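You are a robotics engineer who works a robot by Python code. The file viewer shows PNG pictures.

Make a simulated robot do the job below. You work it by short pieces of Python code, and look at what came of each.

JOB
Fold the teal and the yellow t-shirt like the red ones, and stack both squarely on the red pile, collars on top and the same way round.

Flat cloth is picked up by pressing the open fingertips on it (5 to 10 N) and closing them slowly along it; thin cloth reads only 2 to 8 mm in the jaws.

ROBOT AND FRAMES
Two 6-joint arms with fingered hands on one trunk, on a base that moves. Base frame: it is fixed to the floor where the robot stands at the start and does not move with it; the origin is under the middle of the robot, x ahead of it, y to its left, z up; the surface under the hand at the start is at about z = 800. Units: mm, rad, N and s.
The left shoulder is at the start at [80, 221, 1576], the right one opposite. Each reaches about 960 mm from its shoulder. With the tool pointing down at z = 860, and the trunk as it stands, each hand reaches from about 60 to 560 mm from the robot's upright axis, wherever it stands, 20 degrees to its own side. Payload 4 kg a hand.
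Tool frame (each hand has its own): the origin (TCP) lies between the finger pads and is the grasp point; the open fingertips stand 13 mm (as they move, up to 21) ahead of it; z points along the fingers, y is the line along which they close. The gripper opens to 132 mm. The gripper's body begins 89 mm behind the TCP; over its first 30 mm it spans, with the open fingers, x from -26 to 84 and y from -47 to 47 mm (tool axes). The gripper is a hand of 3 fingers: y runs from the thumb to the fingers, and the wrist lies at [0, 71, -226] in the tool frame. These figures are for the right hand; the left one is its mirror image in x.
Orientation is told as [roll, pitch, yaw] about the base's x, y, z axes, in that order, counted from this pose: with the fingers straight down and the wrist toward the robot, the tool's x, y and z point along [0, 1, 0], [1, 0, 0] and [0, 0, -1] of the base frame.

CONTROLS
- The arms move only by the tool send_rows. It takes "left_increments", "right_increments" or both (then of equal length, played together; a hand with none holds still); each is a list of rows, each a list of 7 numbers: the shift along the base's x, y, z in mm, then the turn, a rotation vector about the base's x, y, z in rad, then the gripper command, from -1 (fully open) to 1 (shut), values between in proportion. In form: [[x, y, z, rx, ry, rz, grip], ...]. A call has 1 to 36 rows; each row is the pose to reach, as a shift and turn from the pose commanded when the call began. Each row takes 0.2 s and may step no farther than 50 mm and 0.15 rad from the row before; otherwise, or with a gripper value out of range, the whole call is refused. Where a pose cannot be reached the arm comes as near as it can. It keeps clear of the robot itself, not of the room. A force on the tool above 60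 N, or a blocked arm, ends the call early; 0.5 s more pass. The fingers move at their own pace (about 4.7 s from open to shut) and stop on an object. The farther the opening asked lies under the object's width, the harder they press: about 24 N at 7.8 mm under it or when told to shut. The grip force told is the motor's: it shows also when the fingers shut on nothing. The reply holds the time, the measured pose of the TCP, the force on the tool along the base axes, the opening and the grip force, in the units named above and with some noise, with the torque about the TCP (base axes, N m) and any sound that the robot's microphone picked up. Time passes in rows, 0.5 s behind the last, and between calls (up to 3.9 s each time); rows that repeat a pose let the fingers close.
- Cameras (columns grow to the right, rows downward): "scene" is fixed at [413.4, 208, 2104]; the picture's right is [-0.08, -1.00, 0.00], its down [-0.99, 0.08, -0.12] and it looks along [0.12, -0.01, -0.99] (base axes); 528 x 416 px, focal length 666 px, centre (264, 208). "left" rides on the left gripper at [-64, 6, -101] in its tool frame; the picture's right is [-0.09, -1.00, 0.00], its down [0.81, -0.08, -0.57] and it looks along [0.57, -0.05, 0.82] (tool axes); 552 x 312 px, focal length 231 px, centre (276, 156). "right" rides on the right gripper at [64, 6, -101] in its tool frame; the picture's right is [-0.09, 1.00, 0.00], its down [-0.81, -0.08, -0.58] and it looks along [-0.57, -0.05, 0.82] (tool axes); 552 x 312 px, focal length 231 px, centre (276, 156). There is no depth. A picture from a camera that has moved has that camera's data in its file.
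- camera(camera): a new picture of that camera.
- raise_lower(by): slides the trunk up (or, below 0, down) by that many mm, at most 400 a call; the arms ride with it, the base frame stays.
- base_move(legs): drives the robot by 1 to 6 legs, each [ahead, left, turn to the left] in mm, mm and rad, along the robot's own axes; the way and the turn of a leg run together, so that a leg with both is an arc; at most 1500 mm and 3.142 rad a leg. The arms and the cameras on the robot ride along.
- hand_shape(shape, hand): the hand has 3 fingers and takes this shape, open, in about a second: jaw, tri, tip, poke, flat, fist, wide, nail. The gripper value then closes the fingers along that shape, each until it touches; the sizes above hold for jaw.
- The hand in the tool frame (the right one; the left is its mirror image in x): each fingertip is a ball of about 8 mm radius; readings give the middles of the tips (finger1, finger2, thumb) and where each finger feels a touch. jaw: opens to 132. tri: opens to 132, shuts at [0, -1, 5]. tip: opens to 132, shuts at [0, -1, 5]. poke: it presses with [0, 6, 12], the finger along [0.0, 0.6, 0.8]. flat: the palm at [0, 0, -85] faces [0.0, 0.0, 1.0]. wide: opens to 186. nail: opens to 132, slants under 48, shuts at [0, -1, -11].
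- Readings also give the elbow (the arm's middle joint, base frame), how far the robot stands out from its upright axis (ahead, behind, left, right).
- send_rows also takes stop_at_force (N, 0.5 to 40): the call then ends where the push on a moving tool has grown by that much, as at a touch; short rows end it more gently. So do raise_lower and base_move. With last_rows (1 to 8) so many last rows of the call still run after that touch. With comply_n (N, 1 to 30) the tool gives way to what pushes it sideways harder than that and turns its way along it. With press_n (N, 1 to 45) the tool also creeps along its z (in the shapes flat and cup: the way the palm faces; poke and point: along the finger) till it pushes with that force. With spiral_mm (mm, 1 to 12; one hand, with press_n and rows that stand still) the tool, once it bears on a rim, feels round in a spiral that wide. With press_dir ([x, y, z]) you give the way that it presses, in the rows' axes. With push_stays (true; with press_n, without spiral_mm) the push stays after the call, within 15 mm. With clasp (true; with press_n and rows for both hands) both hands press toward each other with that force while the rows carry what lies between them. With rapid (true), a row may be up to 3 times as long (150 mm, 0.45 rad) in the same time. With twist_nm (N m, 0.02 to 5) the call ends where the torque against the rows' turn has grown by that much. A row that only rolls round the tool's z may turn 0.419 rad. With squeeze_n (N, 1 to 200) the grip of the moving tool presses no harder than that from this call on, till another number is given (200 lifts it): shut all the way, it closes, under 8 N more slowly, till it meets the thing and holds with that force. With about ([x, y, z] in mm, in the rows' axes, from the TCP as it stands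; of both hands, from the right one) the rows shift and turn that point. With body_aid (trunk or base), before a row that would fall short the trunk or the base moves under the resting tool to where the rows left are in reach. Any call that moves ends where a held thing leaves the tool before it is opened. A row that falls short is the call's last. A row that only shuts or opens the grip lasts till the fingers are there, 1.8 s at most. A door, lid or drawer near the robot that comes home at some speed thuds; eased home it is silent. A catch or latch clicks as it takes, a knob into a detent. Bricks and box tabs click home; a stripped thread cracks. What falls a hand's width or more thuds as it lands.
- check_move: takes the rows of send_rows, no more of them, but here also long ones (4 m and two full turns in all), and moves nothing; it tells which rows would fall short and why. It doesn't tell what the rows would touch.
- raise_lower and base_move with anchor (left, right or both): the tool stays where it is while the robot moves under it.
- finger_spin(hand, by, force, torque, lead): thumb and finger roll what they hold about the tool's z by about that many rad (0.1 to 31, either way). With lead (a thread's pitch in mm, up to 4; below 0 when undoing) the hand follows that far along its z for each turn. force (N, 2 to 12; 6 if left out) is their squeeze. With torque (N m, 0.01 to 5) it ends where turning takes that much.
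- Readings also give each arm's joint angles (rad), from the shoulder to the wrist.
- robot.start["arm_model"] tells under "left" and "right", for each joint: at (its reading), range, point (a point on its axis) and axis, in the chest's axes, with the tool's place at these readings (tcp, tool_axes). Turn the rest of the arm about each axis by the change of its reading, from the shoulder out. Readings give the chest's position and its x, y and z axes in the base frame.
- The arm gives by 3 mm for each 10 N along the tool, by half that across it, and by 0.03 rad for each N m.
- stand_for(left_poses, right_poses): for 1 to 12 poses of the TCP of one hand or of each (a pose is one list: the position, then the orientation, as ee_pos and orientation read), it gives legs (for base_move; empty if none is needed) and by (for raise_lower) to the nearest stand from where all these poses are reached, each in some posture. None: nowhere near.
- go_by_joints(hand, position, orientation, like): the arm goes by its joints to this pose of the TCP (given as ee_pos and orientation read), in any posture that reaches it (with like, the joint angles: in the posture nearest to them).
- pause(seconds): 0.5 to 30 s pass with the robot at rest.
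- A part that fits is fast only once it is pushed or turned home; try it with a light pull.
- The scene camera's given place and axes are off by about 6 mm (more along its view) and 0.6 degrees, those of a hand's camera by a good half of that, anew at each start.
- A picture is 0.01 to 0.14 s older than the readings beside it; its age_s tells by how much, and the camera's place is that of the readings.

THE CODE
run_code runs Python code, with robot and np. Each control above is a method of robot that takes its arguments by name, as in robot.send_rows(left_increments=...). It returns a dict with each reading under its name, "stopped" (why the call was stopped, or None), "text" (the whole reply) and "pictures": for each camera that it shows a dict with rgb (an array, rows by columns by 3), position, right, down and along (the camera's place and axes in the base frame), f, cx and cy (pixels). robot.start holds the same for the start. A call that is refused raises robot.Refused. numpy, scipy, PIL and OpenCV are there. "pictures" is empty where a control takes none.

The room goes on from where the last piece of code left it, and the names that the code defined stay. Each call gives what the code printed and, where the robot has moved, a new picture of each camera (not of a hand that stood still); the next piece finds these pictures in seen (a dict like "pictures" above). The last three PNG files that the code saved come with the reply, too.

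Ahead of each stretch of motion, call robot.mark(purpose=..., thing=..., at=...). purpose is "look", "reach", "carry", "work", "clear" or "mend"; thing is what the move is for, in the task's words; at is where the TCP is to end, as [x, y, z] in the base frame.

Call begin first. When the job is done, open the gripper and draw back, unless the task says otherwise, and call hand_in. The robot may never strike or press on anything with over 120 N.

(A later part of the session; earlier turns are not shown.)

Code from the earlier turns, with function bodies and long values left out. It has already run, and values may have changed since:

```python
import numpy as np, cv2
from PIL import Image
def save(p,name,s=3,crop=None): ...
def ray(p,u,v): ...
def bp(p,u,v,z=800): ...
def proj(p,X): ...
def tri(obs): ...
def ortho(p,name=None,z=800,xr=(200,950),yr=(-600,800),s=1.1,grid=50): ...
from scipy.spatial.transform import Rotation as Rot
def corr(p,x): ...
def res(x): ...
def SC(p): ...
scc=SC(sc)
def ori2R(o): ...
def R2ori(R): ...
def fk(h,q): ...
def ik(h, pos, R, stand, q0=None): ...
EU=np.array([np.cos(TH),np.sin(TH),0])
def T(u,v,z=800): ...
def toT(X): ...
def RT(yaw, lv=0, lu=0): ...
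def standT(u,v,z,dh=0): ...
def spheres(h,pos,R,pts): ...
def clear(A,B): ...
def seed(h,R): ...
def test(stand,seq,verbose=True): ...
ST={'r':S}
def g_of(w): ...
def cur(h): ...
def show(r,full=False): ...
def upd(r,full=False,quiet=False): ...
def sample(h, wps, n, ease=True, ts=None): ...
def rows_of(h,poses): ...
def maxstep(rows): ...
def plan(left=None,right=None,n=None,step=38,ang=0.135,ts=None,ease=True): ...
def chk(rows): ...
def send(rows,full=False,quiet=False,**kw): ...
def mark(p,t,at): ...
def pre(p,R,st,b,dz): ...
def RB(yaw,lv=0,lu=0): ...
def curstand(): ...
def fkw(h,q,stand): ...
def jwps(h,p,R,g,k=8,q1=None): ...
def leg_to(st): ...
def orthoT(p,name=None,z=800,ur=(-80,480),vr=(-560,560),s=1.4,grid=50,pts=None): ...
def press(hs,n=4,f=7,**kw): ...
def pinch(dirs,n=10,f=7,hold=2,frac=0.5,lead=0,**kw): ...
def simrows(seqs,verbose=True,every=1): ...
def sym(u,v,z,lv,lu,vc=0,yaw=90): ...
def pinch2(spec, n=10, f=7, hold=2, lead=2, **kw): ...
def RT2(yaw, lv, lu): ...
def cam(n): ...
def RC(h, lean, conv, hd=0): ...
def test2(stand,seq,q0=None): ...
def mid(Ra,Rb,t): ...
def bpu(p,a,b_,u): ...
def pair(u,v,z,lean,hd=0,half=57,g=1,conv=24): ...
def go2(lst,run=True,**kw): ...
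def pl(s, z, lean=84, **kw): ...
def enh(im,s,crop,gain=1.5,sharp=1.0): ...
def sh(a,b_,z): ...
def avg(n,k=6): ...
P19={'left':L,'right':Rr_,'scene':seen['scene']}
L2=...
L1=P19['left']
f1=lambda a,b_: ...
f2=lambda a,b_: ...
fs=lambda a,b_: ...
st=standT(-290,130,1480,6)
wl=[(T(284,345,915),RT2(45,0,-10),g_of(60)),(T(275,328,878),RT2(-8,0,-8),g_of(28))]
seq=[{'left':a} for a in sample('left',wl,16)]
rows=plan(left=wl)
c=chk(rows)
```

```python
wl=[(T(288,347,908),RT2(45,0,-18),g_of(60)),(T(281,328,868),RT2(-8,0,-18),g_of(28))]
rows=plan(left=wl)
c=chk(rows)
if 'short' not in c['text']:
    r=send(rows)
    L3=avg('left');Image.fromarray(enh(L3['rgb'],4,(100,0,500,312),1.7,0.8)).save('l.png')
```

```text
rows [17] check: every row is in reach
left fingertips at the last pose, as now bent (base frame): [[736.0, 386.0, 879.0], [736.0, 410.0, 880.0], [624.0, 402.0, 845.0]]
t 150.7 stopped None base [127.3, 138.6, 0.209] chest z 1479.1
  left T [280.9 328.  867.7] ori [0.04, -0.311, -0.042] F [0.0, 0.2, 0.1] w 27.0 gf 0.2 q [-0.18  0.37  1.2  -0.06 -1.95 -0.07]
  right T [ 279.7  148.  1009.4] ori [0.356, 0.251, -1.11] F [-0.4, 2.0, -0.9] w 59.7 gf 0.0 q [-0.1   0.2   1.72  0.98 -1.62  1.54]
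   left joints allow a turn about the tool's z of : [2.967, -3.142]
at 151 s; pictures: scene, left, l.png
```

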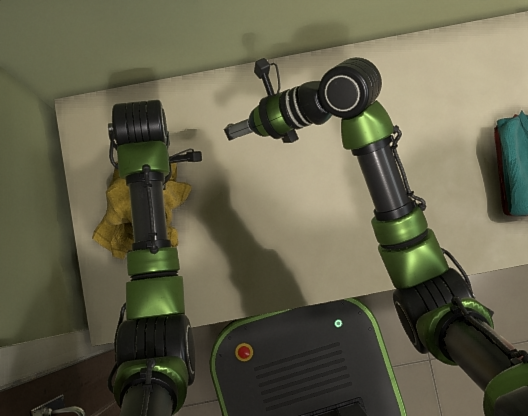

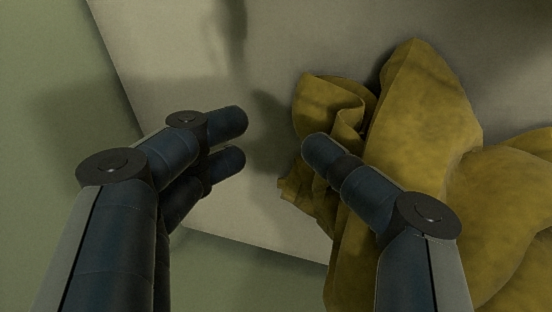

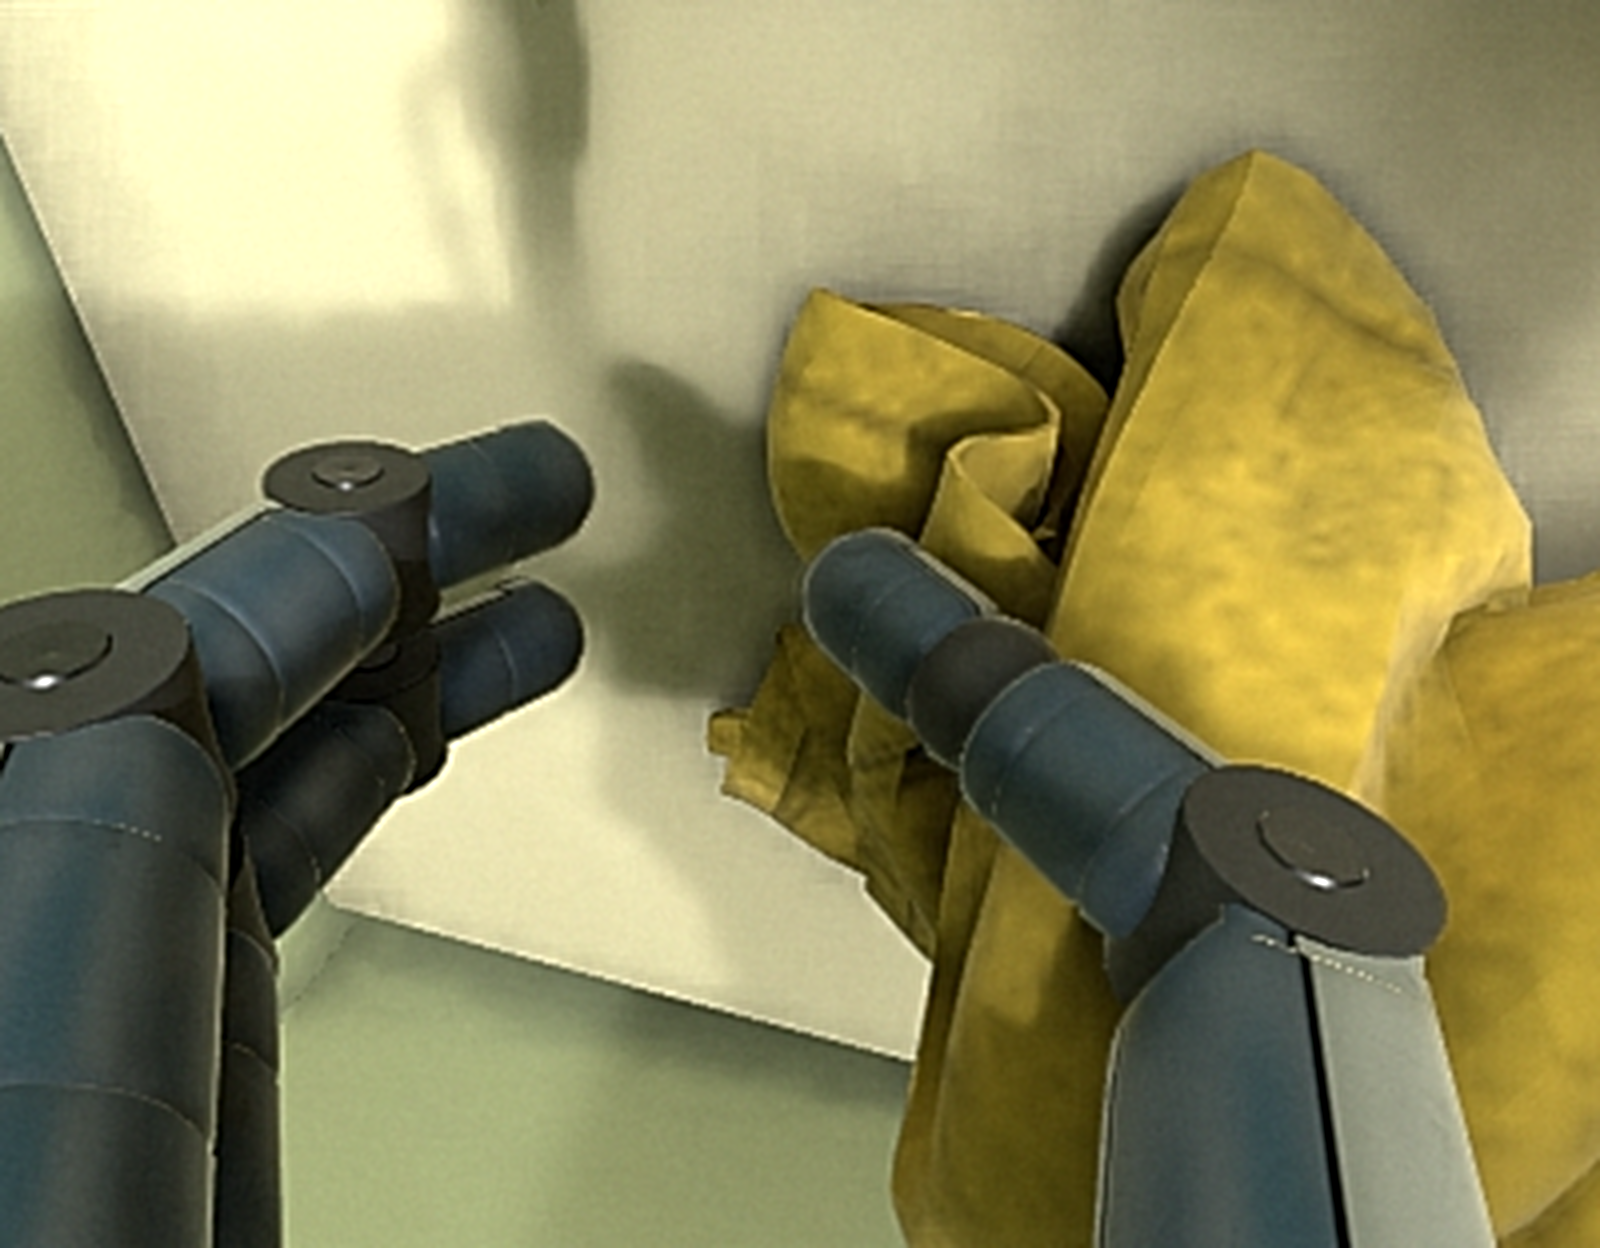

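```python
mark('reach','yellow t-shirt, left sleeve',T(284,331,818))
wl=[(T(289,330,848),RT2(-8,0,-12),g_of(27)),(T(284,331,822),RT2(-8,0,-6),g_of(27))]
rows=plan(left=wl,n=6)
c=chk(rows)
if 'short' not in c['text']:
    r=send(rows,quiet=True)
    mark('work','yellow t-shirt, pinch left sleeve',T(278,332,814))
    r=pinch({'left':-EU},n=9,lead=3,frac=0.3,f=6,squeeze_n=200)
    print(r['left_fingertips'])
```

```text
rows [6] check: every row is in reach
left fingertips at the last pose, as now bent (base frame): [[703.0, 390.0, 819.0], [704.0, 414.0, 820.0], [659.0, 404.0, 816.0]]
t 157.3 stopped None base [127.3, 138.6, 0.209] chest z 1479.2
  left T [279.1 330.7 812.5] ori [0.019, -0.103, -0.038] F [-0.3, -0.1, 5.1] w 4.8 gf 23.8 q [-0.17  0.64  0.58 -0.06 -1.8  -0.07]
  right T [ 279.5  148.  1009.7] ori [0.356, 0.251, -1.11] F [-0.4, 1.3, -0.8] w 59.7 gf 0.1 q [-0.1   0.2   1.72  0.98 -1.62  1.54]
   left_mean force : [-0.42, 0.12, 4.12]
   right_mean force : [-0.39, 1.42, -0.86]
   left joints allow a turn about the tool's z of : [2.967, -3.142]
[[-11.9, 6.4, 3.3], [11.6, 6.2, 3.9], [0.3, -4.1, 0.1]]
at 157 s; pictures: scene, left
```

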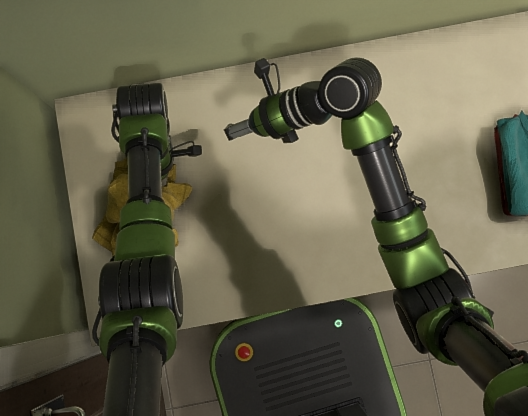

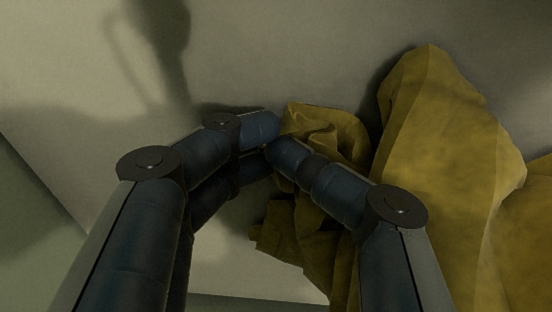

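```python
mark('carry','yellow t-shirt, lift by the sleeve to let it hang',T(130,200,1335))
r=upd(robot.raise_lower(by=100),quiet=True);print(r['stopped'],r['left_grip_width'])
st=standT(-480,60,1580,0);b=r['robot x, y, heading']
def RH(h,hd,lean,roll=0):
    # level hand pointing along heading hd (deg), closing horizontal, camera on top
    s=1 if h=='left' else -1
    return Rot.from_euler('z',np.radians(hd)).as_matrix()@RT2(s*(90+roll),0,-lean)
pL,RL=pre(T(130,200,1335),RT2(155,0,-12),st,b,0);pR,RR=pre(T(-60,-40,1090),RH('right',50,80),st,b,0)
print(toT(pL),toT(pR))
wl=[(T(280,335,1000),RT2(25,0,-25),1),(T(285,320,1130),RT2(80,0,-25),1),(T(295,320,1260),RT2(130,0,-18),1),(pL,RL,1)]
Rr0=cur('right')[1]
wr=[(cur('right')[0]*(1-t)+pR*t,mid(Rr0,RR,t),g_of(80)) for t in(0.3,0.6,0.85,1)]
ts=np.array([1,2.2,3.3,4.])
seq=[{'left':a,'right':b_} for a,b_ in zip(sample('left',wl,28,True,ts),sample('right',wr,28,True,ts))]
simrows(seq,every=3)
rows=plan(left=wl,right=wr,ts=ts)
print([maxstep(v) for v in rows.values()])
c=chk(rows)
```

```text
None 4.5
[ 297.678  328.803 1335.   ] [ 133.692   70.329 1090.   ]
0  l e=0 q=[-0.16  0.65  0.54 -0.06 -1.78 -0.06] wall=84 wr=[ 324.  321. 1143.] r e=0 q=[-0.1   0.2   1.7   0.98 -1.61  1.53] wall=117 wr=[ 248.    7. 1296.] clr 114
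3  l e=0 q=[-0.14  0.51  0.86  0.03 -1.88  0.03] wall=101 wr=[ 307.  337. 1166.] r e=0 q=[-0.08  0.14  1.76  1.02 -1.6   1.44] wall=135 wr=[ 228.   -6. 1287.] clr 109
6  l e=0 q=[-0.09  0.33  1.27  0.21 -1.92  0.28] wall=143 wr=[ 265.  359. 1211.] r e=0 q=[-0.03  0.02  1.83  1.09 -1.59  1.23] wall=171 wr=[ 192.  -33. 1267.] clr 112
9  l e=0 q=[-0.06  0.25  1.52  0.43 -1.91  0.64] wall=152 wr=[ 236.  376. 1257.] r e=0 q=[ 0.03 -0.08  1.88  1.17 -1.6   0.99] wall=207 wr=[ 160.  -58. 1244.] clr 142
12  l e=0 q=[-0.03  0.22  1.7   0.64 -1.84  1.09] wall=138 wr=[ 217.  386. 1306.] r e=0 q=[ 0.09 -0.15  1.89  1.24 -1.63  0.77] wall=227 wr=[ 134.  -81. 1221.] clr 168
15  l e=0 q=[-0.02  0.22  1.86  0.73 -1.72  1.54] wall=128 wr=[ 197.  389. 1356.] r e=0 q=[ 0.16 -0.21  1.87  1.3  -1.68  0.55] wall=245 wr=[ 112. -102. 1198.] clr 201
18  l e=0 q=[-0.04  0.27  1.98  0.67 -1.63  2.02] wall=121 wr=[ 188.  383. 1415.] r e=0 q=[ 0.23 -0.25  1.84  1.34 -1.75  0.34] wall=263 wr=[  94. -120. 1175.] clr 249
21  l e=0 q=[-0.07  0.35  2.07  0.48 -1.6   2.49] wall=127 wr=[ 181.  368. 1476.] r e=0 q=[ 0.3  -0.27  1.79  1.37 -1.83  0.14] wall=280 wr=[  80. -137. 1152.] clr 298
24  l e=0 q=[-0.11  0.46  2.1   0.26 -1.68  2.81] wall=129 wr=[ 183.  352. 1526.] r e=0 q=[ 0.35 -0.28  1.75  1.38 -1.89 -0.02] wall=294 wr=[  71. -149. 1135.] clr 302
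27  l e=0 q=[-0.12  0.5   2.1   0.19 -1.72  2.91] wall=127 wr=[ 186.  347. 1542.] r e=0 q=[ 0.36 -0.28  1.73  1.38 -1.92 -0.07] wall=298 wr=[  68. -153. 1129.] clr 300
[(np.float64(20.23746015339202), np.float64(0.1334288640100193)), (np.float64(8.252649141131371), np.float64(0.05765581078668674))]
rows [30, 30] check: every row is in reach
left fingertips at the last pose, as now bent (base frame): [[693.0, 415.0, 1334.0], [687.0, 392.0, 1331.0], [698.0, 401.0, 1337.0]]
right fingertips at the last pose, as now bent (base frame): [[595.0, 116.0, 1101.0], [593.0, 113.0, 1078.0], [526.0, 150.0, 1090.0]]
at 160 s; pictures: scene, right, left
```

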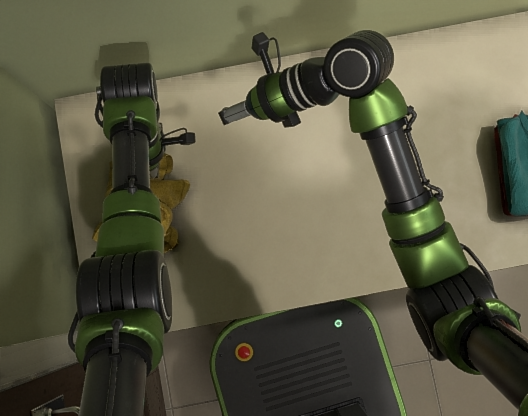

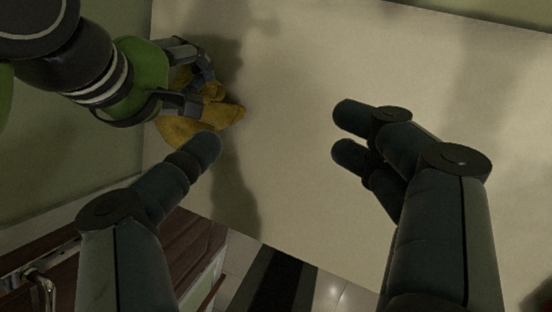

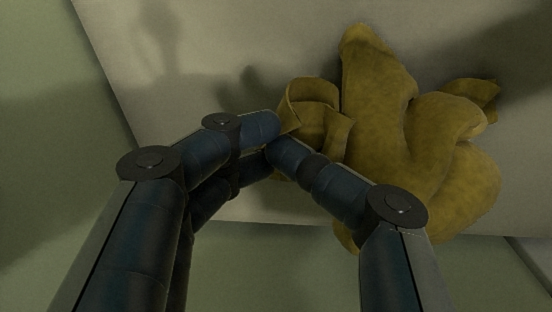

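```python
r=send(rows)
```

```text
t 166.1 stopped None base [127.3, 138.6, 0.209] chest z 1578.9
  left T [ 297.2  328.3 1336.1] ori [-0.087, 0.187, 2.909] F [2.1, 0.6, -1.3] w 4.2 gf 23.6 q [-0.13  0.5   2.11  0.18 -1.73  2.92]
  right T [ 133.5   69.9 1090.4] ori [1.4, 0.002, -0.49] F [-0.9, 2.2, -4.0] w 79.2 gf 0.0 q [ 0.37 -0.29  1.74  1.39 -1.93 -0.07]
   left joints allow a turn about the tool's z of : [0.873, 0.0]
   right joints allow a turn about the tool's z of : [2.967, -2.793]
at 166 s; pictures: scene, right, left
```

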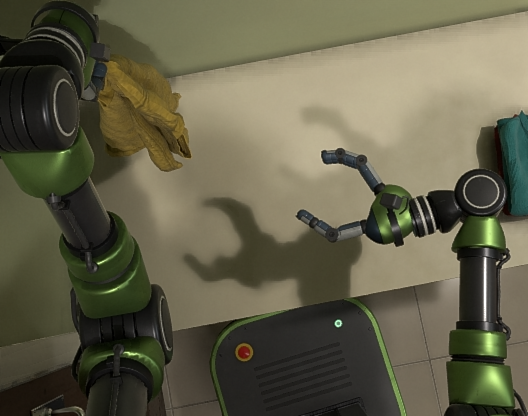

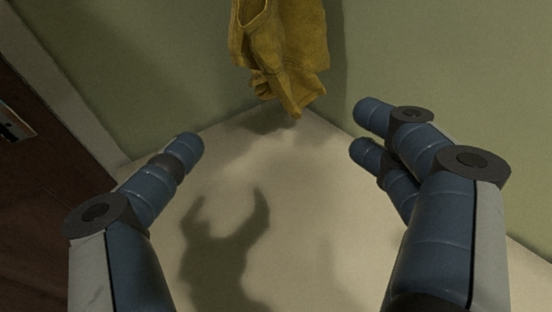

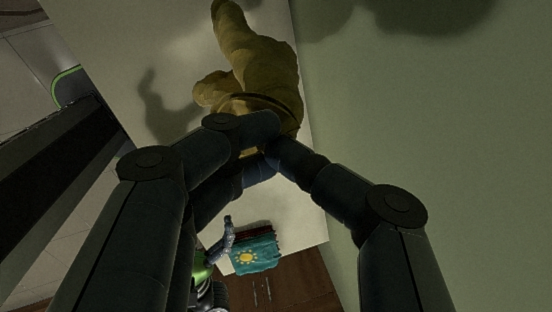

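```python
Ra=avg('right');Sa=SC(avg('scene'))
Image.fromarray(enh(Ra['rgb'],8,(205,0,355,130),1.8,0.8)).save('r.png')
Image.fromarray(enh(Sa['rgb'],8,(80,45,205,185),1.4,0.8)).save('s.png')
mark('carry','yellow t-shirt, to the middle of the table',T(130,200,1335))
r=upd(robot.base_move(legs=[leg_to(st)]))
```

```text
t 172.1 stopped None base [-54.9, 61.9, 0.099] chest z 1578.8
  left T [ 125.1  207.9 1335.5] ori [-0.087, 0.185, 2.805] F [2.0, 0.1, -1.2] w 4.2 gf 23.9 q [-0.13  0.51  2.1   0.18 -1.73  2.92]
  right T [ -65.3  -31.8 1090. ] ori [1.398, 0.003, -0.597] F [-1.3, 2.1, -3.5] w 79.2 gf 0.1 q [ 0.37 -0.28  1.74  1.39 -1.92 -0.07]
at 172 s; pictures: scene, right, left, r.png, s.png
```

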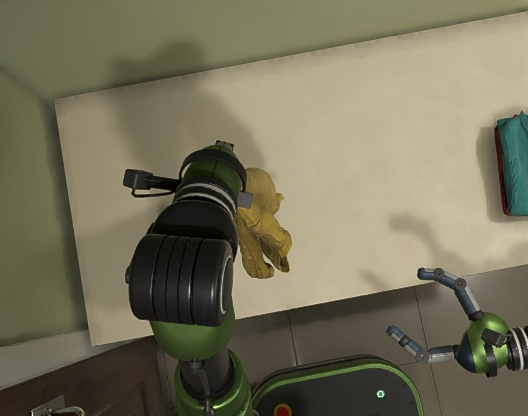

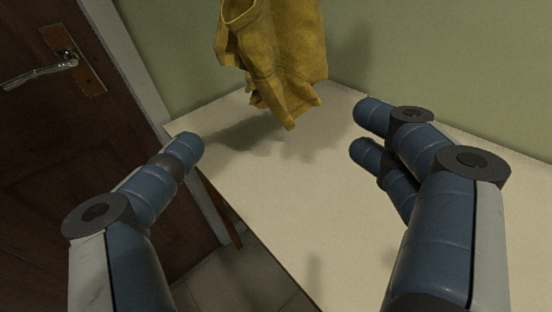

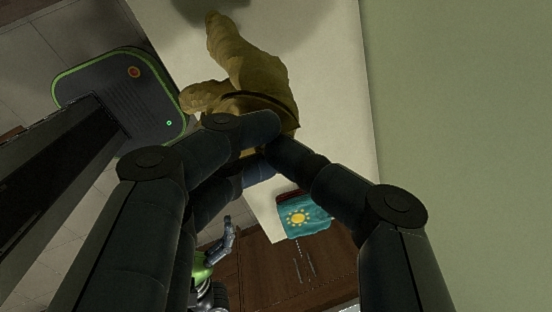

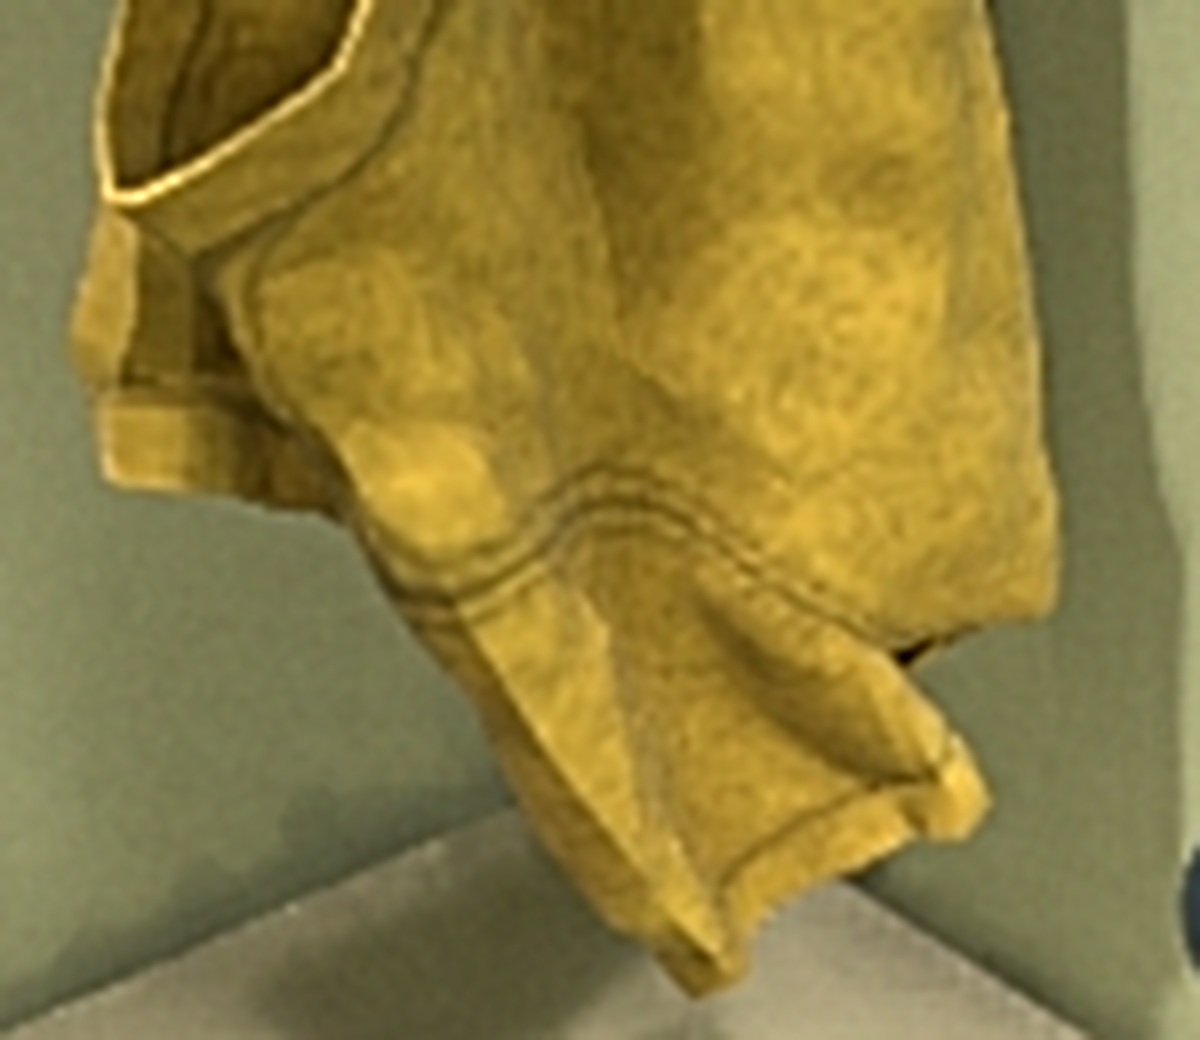

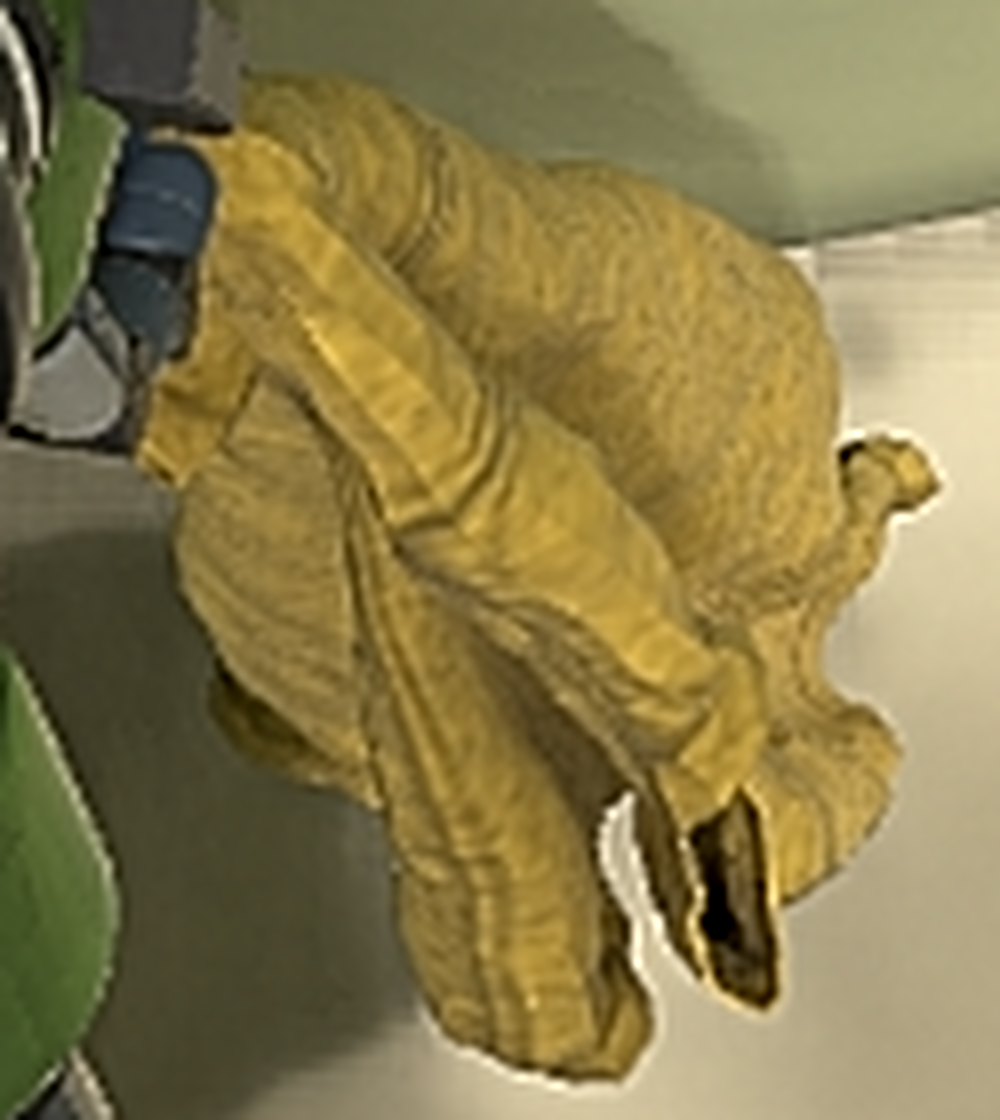

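```python
Rb=avg('right');Sb=SC(avg('scene'));Lb=avg('left')
Image.fromarray(enh(Rb['rgb'],8,(200,0,350,140),1.8,0.8)).save('r.png')
Image.fromarray(enh(Sb['rgb'],9,(215,160,315,290),1.4,0.8)).save('s.png')
```

```text
at 176 s; pictures: r.png, s.png
```

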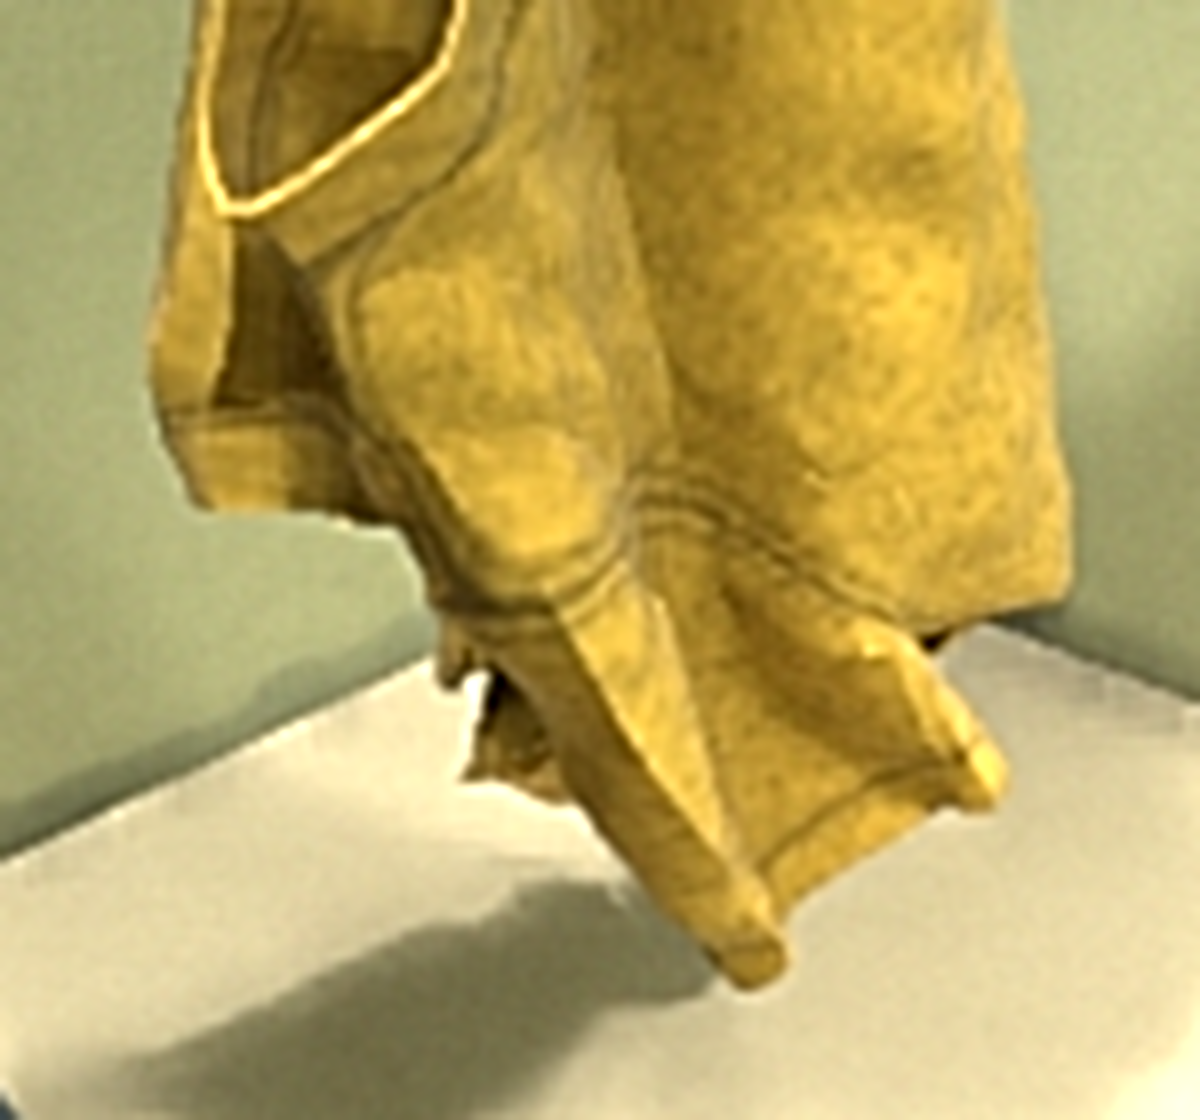

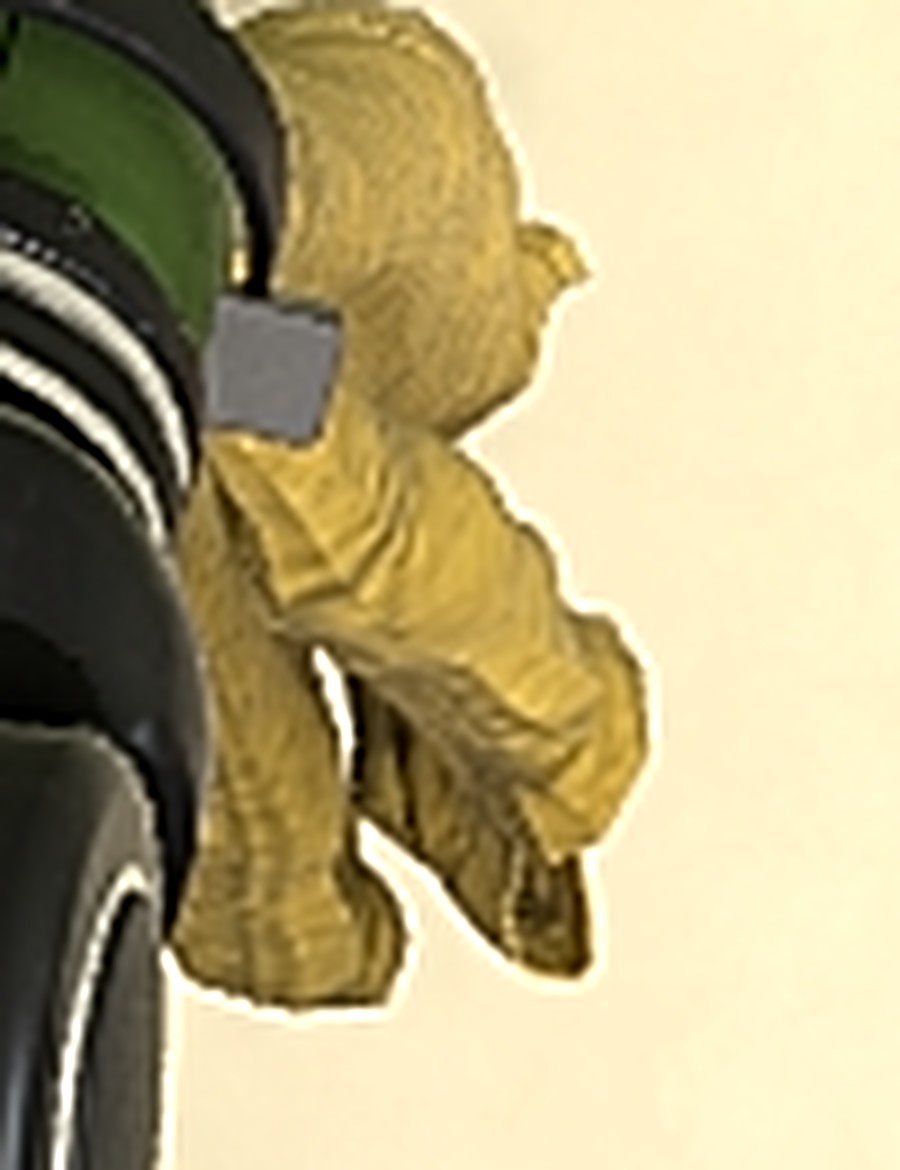

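```python
fr=lambda a,b_:(200+a/8,b_/8);fs=lambda a,b_:(215+a/9,160+b_/9)
X,e=tri([(Rb,*fr(235,210)),(Sb,*fs(565,972))]);print('low peak',toT(X).round(),e)
X,e=tri([(Rb,*fr(1000,785)),(Sb,*fs(575,262))]);print('cuff low',toT(X).round(),e)
X,e=tri([(Rb,*fr(200,490)),(Sb,*fs(200,960))]);print('hem',toT(X).round(),e)
for n,a,b_ in[('tip',755,975),('seam',540,600),('grip',700,880)]:
    print(n,[bpu(Rb,*fr(a,b_),u).round() for u in(40,60,80,100,120)])
```

```text
low peak [  25.  154. 1096.] [array([-1.5,  0.3]), array([ 0.3, -1.1])]
cuff low [165. 124. 951.] [array([-1.5,  0.2]), array([ 0.8, -1.2])]
hem [  41.  217. 1035.] [array([-1.1,  0.2]), array([ 0.2, -1. ])]
tip [array([ 40.,  67., 998.]), array([ 60.,  89., 976.]), array([ 80., 110., 954.]), array([100., 132., 932.]), array([120., 153., 910.])]
seam [array([  40.,  111., 1046.]), array([  60.,  138., 1030.]), array([  80.,  165., 1014.]), array([100., 192., 998.]), array([120., 219., 982.])]
grip [array([  40.,   78., 1010.]), array([ 60., 101., 990.]), array([ 80., 124., 969.]), array([100., 147., 949.]), array([120., 170., 929.])]
at 176 s; pictures: none, as the robot has not moved
```

```python
mark('reach','yellow t-shirt, right sleeve',T(10,122,965))
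wr=[(T(-50,50,1020),RH('right',32,80),g_of(66)),(T(10,122,965),RH('right',12,80),g_of(56))]
simrows([{'right':a} for a in sample('right',wr,10)],every=3)
rows=plan(right=wr,n=10)
c=chk(rows)
if 'short' not in c['text']:
    r=send(rows)
    robot.pause(seconds=0.5)
    Rc_=avg('right');Image.fromarray(enh(Rc_['rgb'],5,(130,0,430,230),1.8,0.8)).save('r.png')
```

```text
0  l e=0 q=[-0.13  0.51  2.1   0.18 -1.73  2.92] wall=299 wr=[  16.  233. 1547.] r e=0 q=[ 0.34 -0.3   1.72  1.39 -1.87 -0.08] wall=497 wr=[-158. -240. 1124.] clr 294
3  l e=0 q=[-0.13  0.51  2.1   0.18 -1.73  2.92] wall=299 wr=[  16.  233. 1547.] r e=0 q=[ 0.02 -0.38  1.63  1.5  -1.34 -0.18] wall=487 wr=[-191. -159. 1075.] clr 264
6  l e=0 q=[-0.13  0.51  2.1   0.18 -1.73  2.92] wall=299 wr=[  16.  233. 1547.] r e=0 q=[-0.44 -0.31  1.43  1.92 -0.69 -0.42] wall=460 wr=[-207.  -61. 1030.] clr 231
9  l e=0 q=[-0.13  0.51  2.1   0.18 -1.73  2.92] wall=299 wr=[  16.  233. 1547.] r e=0 q=[-0.66 -0.15  1.21  2.5  -0.45 -0.9 ] wall=422 wr=[-193.    7. 1004.] clr 228
rows [10] check: every row is in reach
right fingertips at the last pose, as now bent (base frame): [[451.0, 123.0, 976.0], [447.0, 122.0, 953.0], [418.0, 215.0, 965.0]]
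t 178.4 stopped None base [-54.8, 62.0, 0.099] chest z 1578.9
  left T [ 123.5  208.2 1336.3] ori [-0.087, 0.187, 2.805] F [2.3, -0.1, -1.5] w 4.2 gf 23.9 q [-0.13  0.5   2.11  0.18 -1.73  2.92]
  right T [  8.9 122.6 965.4] ori [1.398, -0.005, -1.257] F [-0.4, 3.7, -4.2] w 56.1 gf 0.0 q [-0.65 -0.15  1.23  2.48 -0.44 -0.89]
   right joints allow a turn about the tool's z of : [0.349, -0.175]
at 179 s; pictures: scene, right, r.png
```

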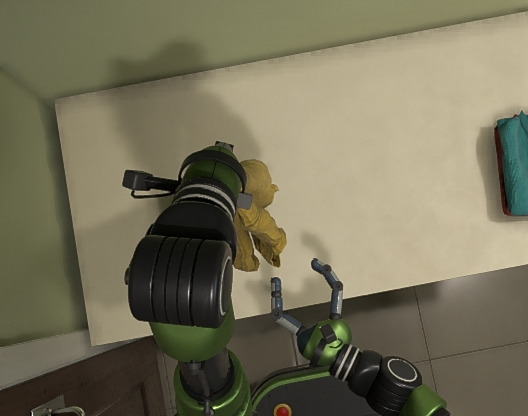

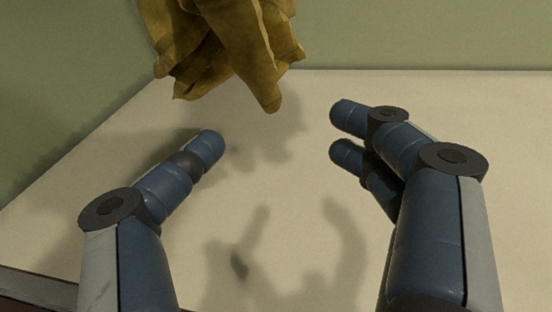

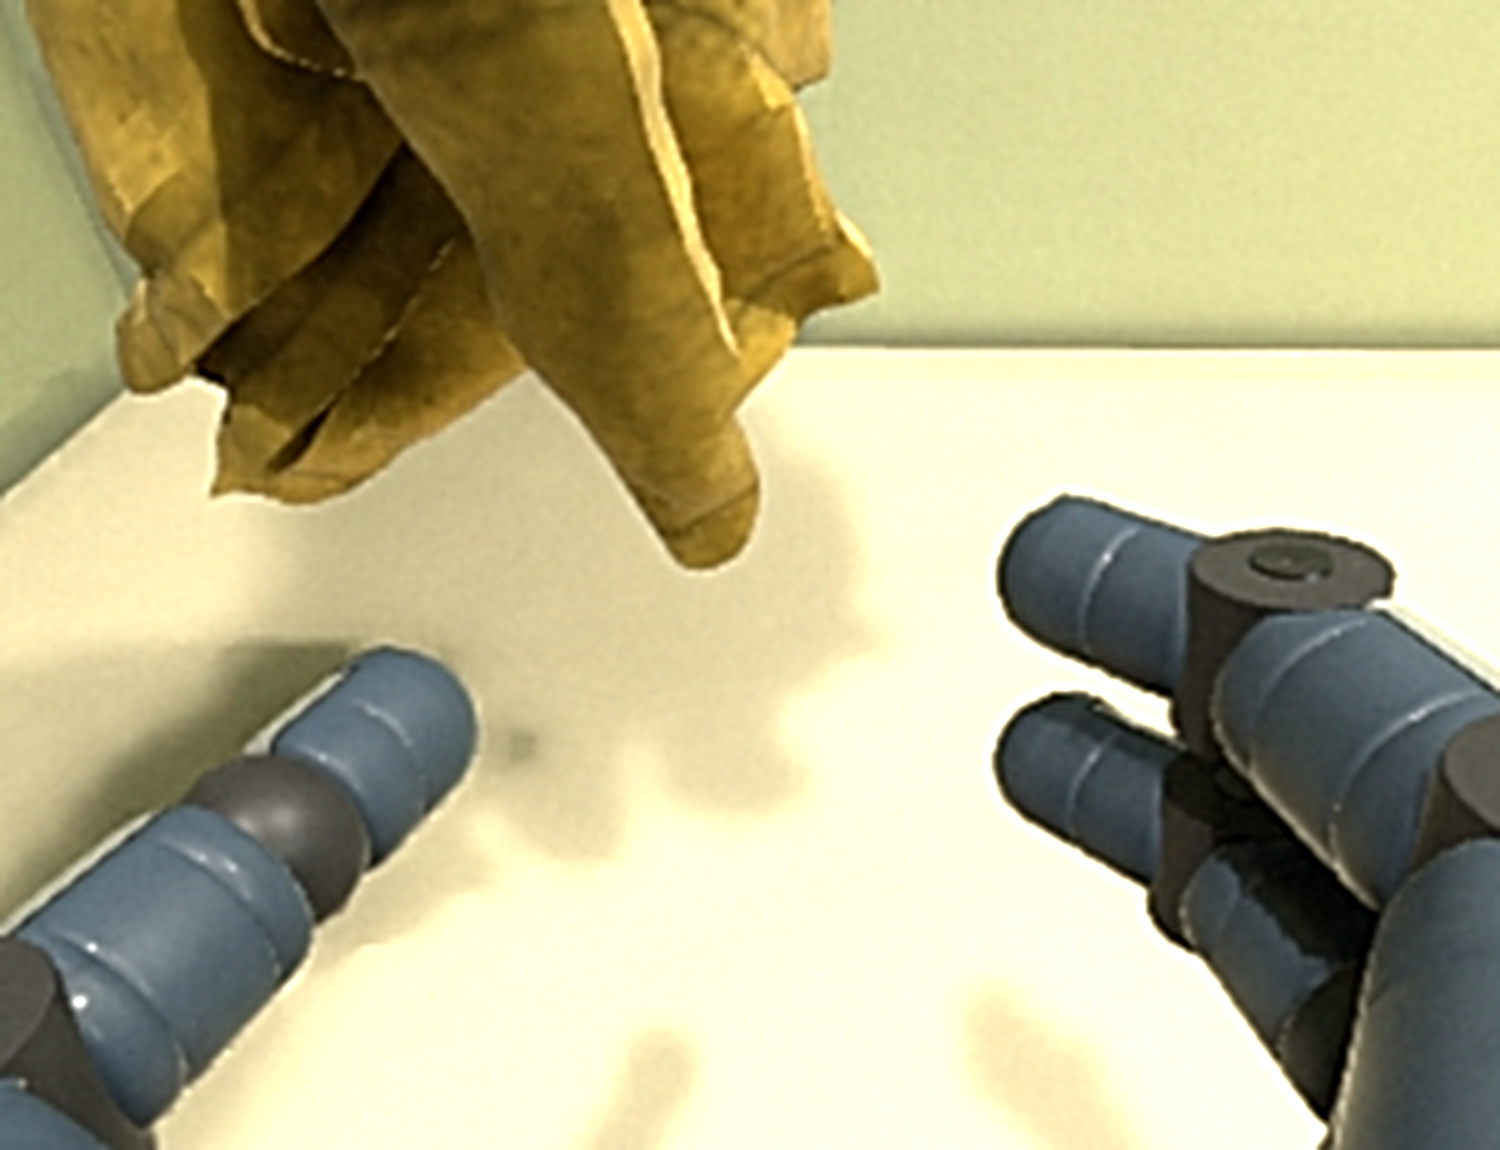

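```python
def ymask(p):
    a=np.asarray(p['rgb'],float);return (a[...,2]<0.45*a[...,0])&(a[...,0]>a[...,1]*1.05)&(a[...,0]>30)
def tipuv(p):
    m=ymask(p);m[:,:245]=False;m[135:]=False;m[:,320:]=False
    m=cv2.morphologyEx(m.astype(np.uint8),cv2.MORPH_OPEN,np.ones((3,3)))
    ys,xs=np.nonzero(m);k=ys>=ys.max()-2;return xs[k].mean().round(1),ys.max()
for i in range(6):
    robot.pause(seconds=0.7);print(tipuv(cam('right')))
Rc_=avg('right');Sc_=SC(avg('scene'))
Image.fromarray(enh(Rc_['rgb'],5,(130,0,430,230),1.8,0.8)).save('r.png')
Image.fromarray(enh(Sc_['rgb'],9,(215,150,315,290),1.4,0.8)).save('s.png')
a,b_=tipuv(Rc_)
X,e=tri([(Rb,*fr(748,988)),(Rc_,a,b_+1)]);print('tip',toT(X).round(),e)
```

```text
(np.float64(270.2), np.int64(112))
(np.float64(271.9), np.int64(110))
(np.float64(270.9), np.int64(112))
(np.float64(270.1), np.int64(112))
(np.float64(271.1), np.int64(111))
(np.float64(271.4), np.int64(111))
tip [116. 152. 910.] [array([ 0. , -0.6]), array([0.4, 1. ])]
at 183 s; pictures: scene, r.png, s.png
```

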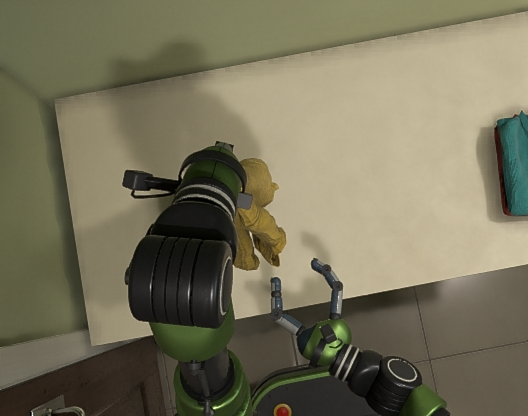

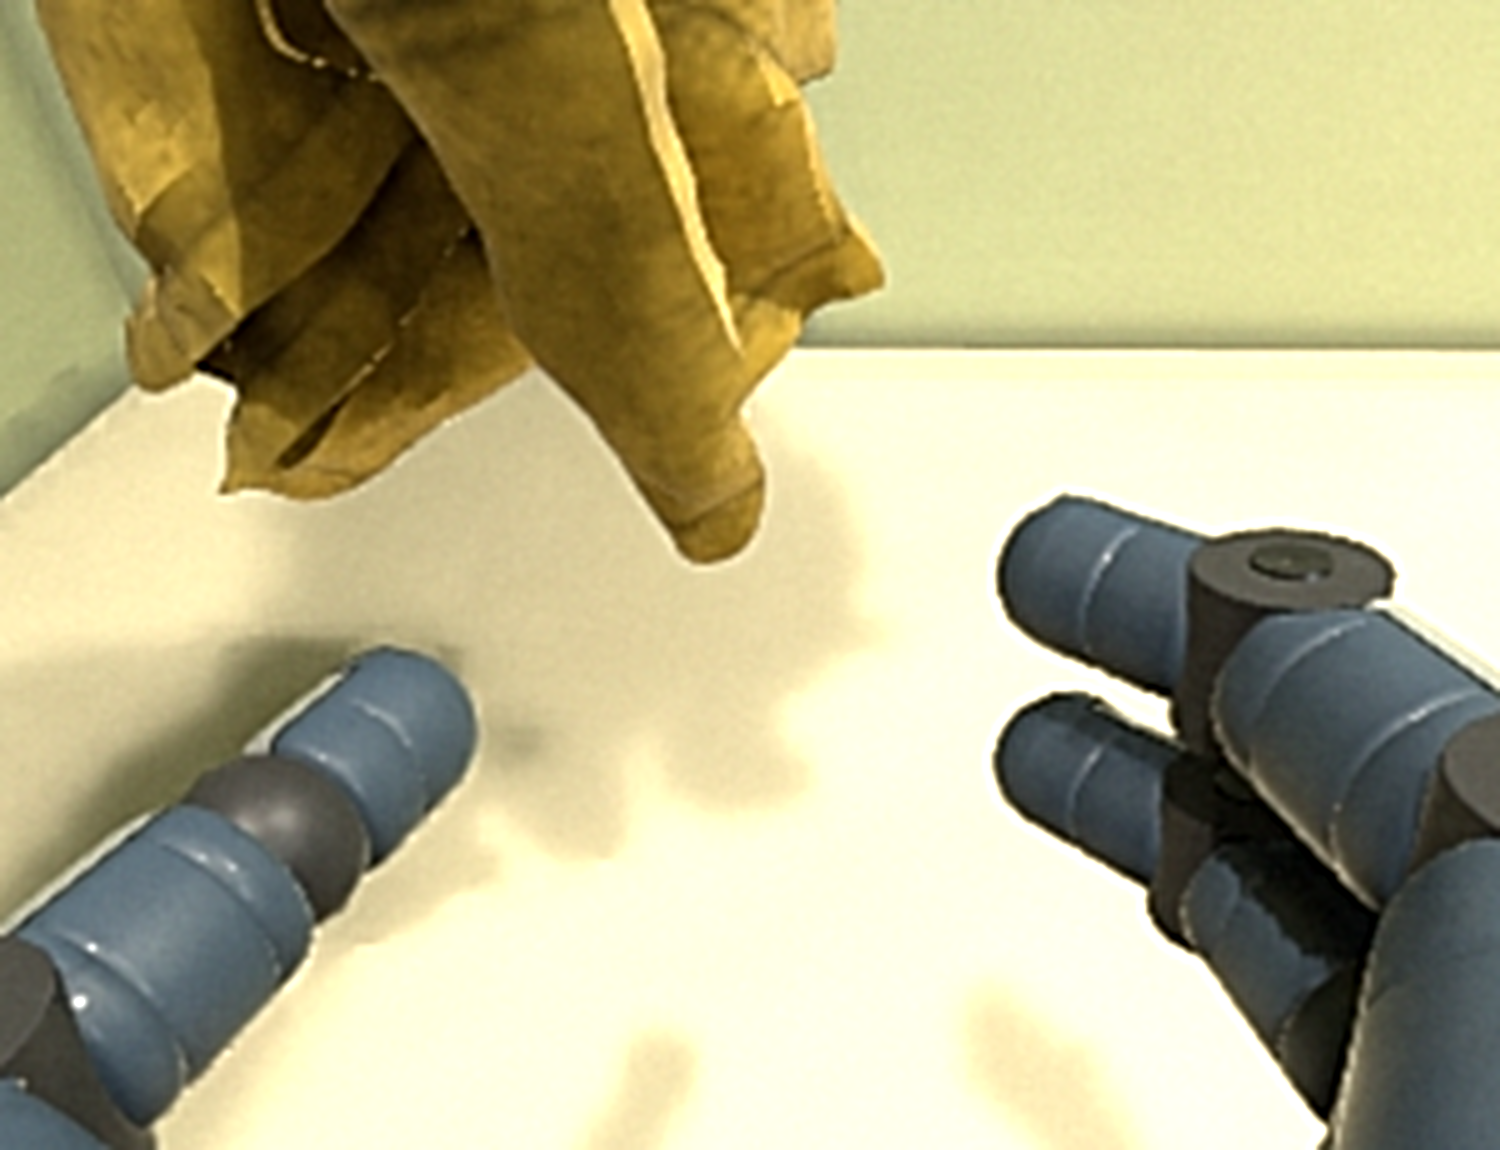

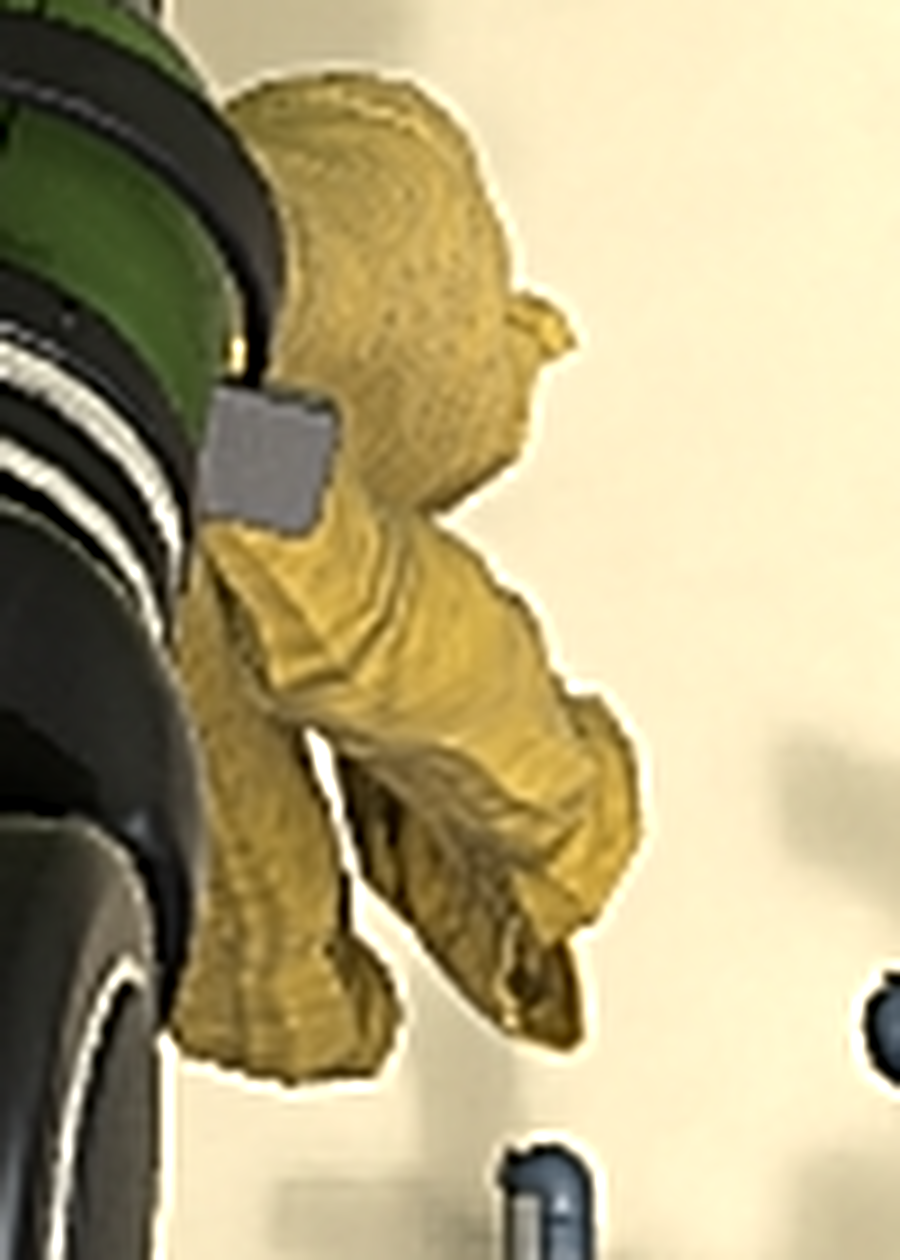

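```python
mark('reach','yellow t-shirt, right sleeve',T(119,157,940))
wr=[(T(60,138,948),RH('right',16,82),g_of(54)),(T(119,157,940),RH('right',18,83),g_of(48))]
simrows([{'right':a} for a in sample('right',wr,8)],every=2)
rows=plan(right=wr,n=8)
c=chk(rows)
if 'short' not in c['text']:
    r=send(rows)
    Rd=avg('right',3);Image.fromarray(enh(Rd['rgb'],5,(130,0,430,230),1.8,0.8)).save('r.png')
```

```text
0  l e=0 q=[-0.13  0.5   2.11  0.18 -1.73  2.92] wall=300 wr=[  15.  233. 1547.] r e=0 q=[-0.65 -0.13  1.19  2.49 -0.46 -0.9 ] wall=418 wr=[-188.    8. 1002.] clr 230
2  l e=0 q=[-0.13  0.5   2.11  0.18 -1.73  2.92] wall=300 wr=[  15.  233. 1547.] r e=0 q=[-0.58 -0.01  1.    2.39 -0.59 -0.86] wall=386 wr=[-152.    8.  985.] clr 251
4  l e=0 q=[-0.13  0.5   2.11  0.18 -1.73  2.92] wall=300 wr=[  15.  233. 1547.] r e=0 q=[-0.53  0.12  0.79  2.36 -0.7  -0.89] wall=352 wr=[-114.   12.  974.] clr 266
6  l e=0 q=[-0.13  0.5   2.11  0.18 -1.73  2.92] wall=300 wr=[  15.  233. 1547.] r e=0 q=[-0.49  0.3   0.5   2.39 -0.82 -0.97] wall=319 wr=[-78.  19. 968.] clr 243
rows [8] check: every row is in reach
right fingertips at the last pose, as now bent (base frame): [[556.0, 182.0, 951.0], [553.0, 180.0, 927.0], [524.0, 248.0, 940.0]]
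t 185.3 stopped None base [-54.8, 62.0, 0.099] chest z 1578.9
  left T [ 123.5  208.4 1336.3] ori [-0.087, 0.187, 2.805] F [2.9, 0.3, -1.7] w 4.2 gf 23.9 q [-0.13  0.5   2.11  0.18 -1.73  2.92]
  right T [119.1 156.2 939.5] ori [1.445, 0.002, -1.155] F [-1.2, 2.5, -4.1] w 49.2 gf 0.1 q [-0.48  0.32  0.48  2.38 -0.83 -0.97]
   right joints allow a turn about the tool's z of : [0.0, -0.698]
at 185 s; pictures: scene, right, r.png
```

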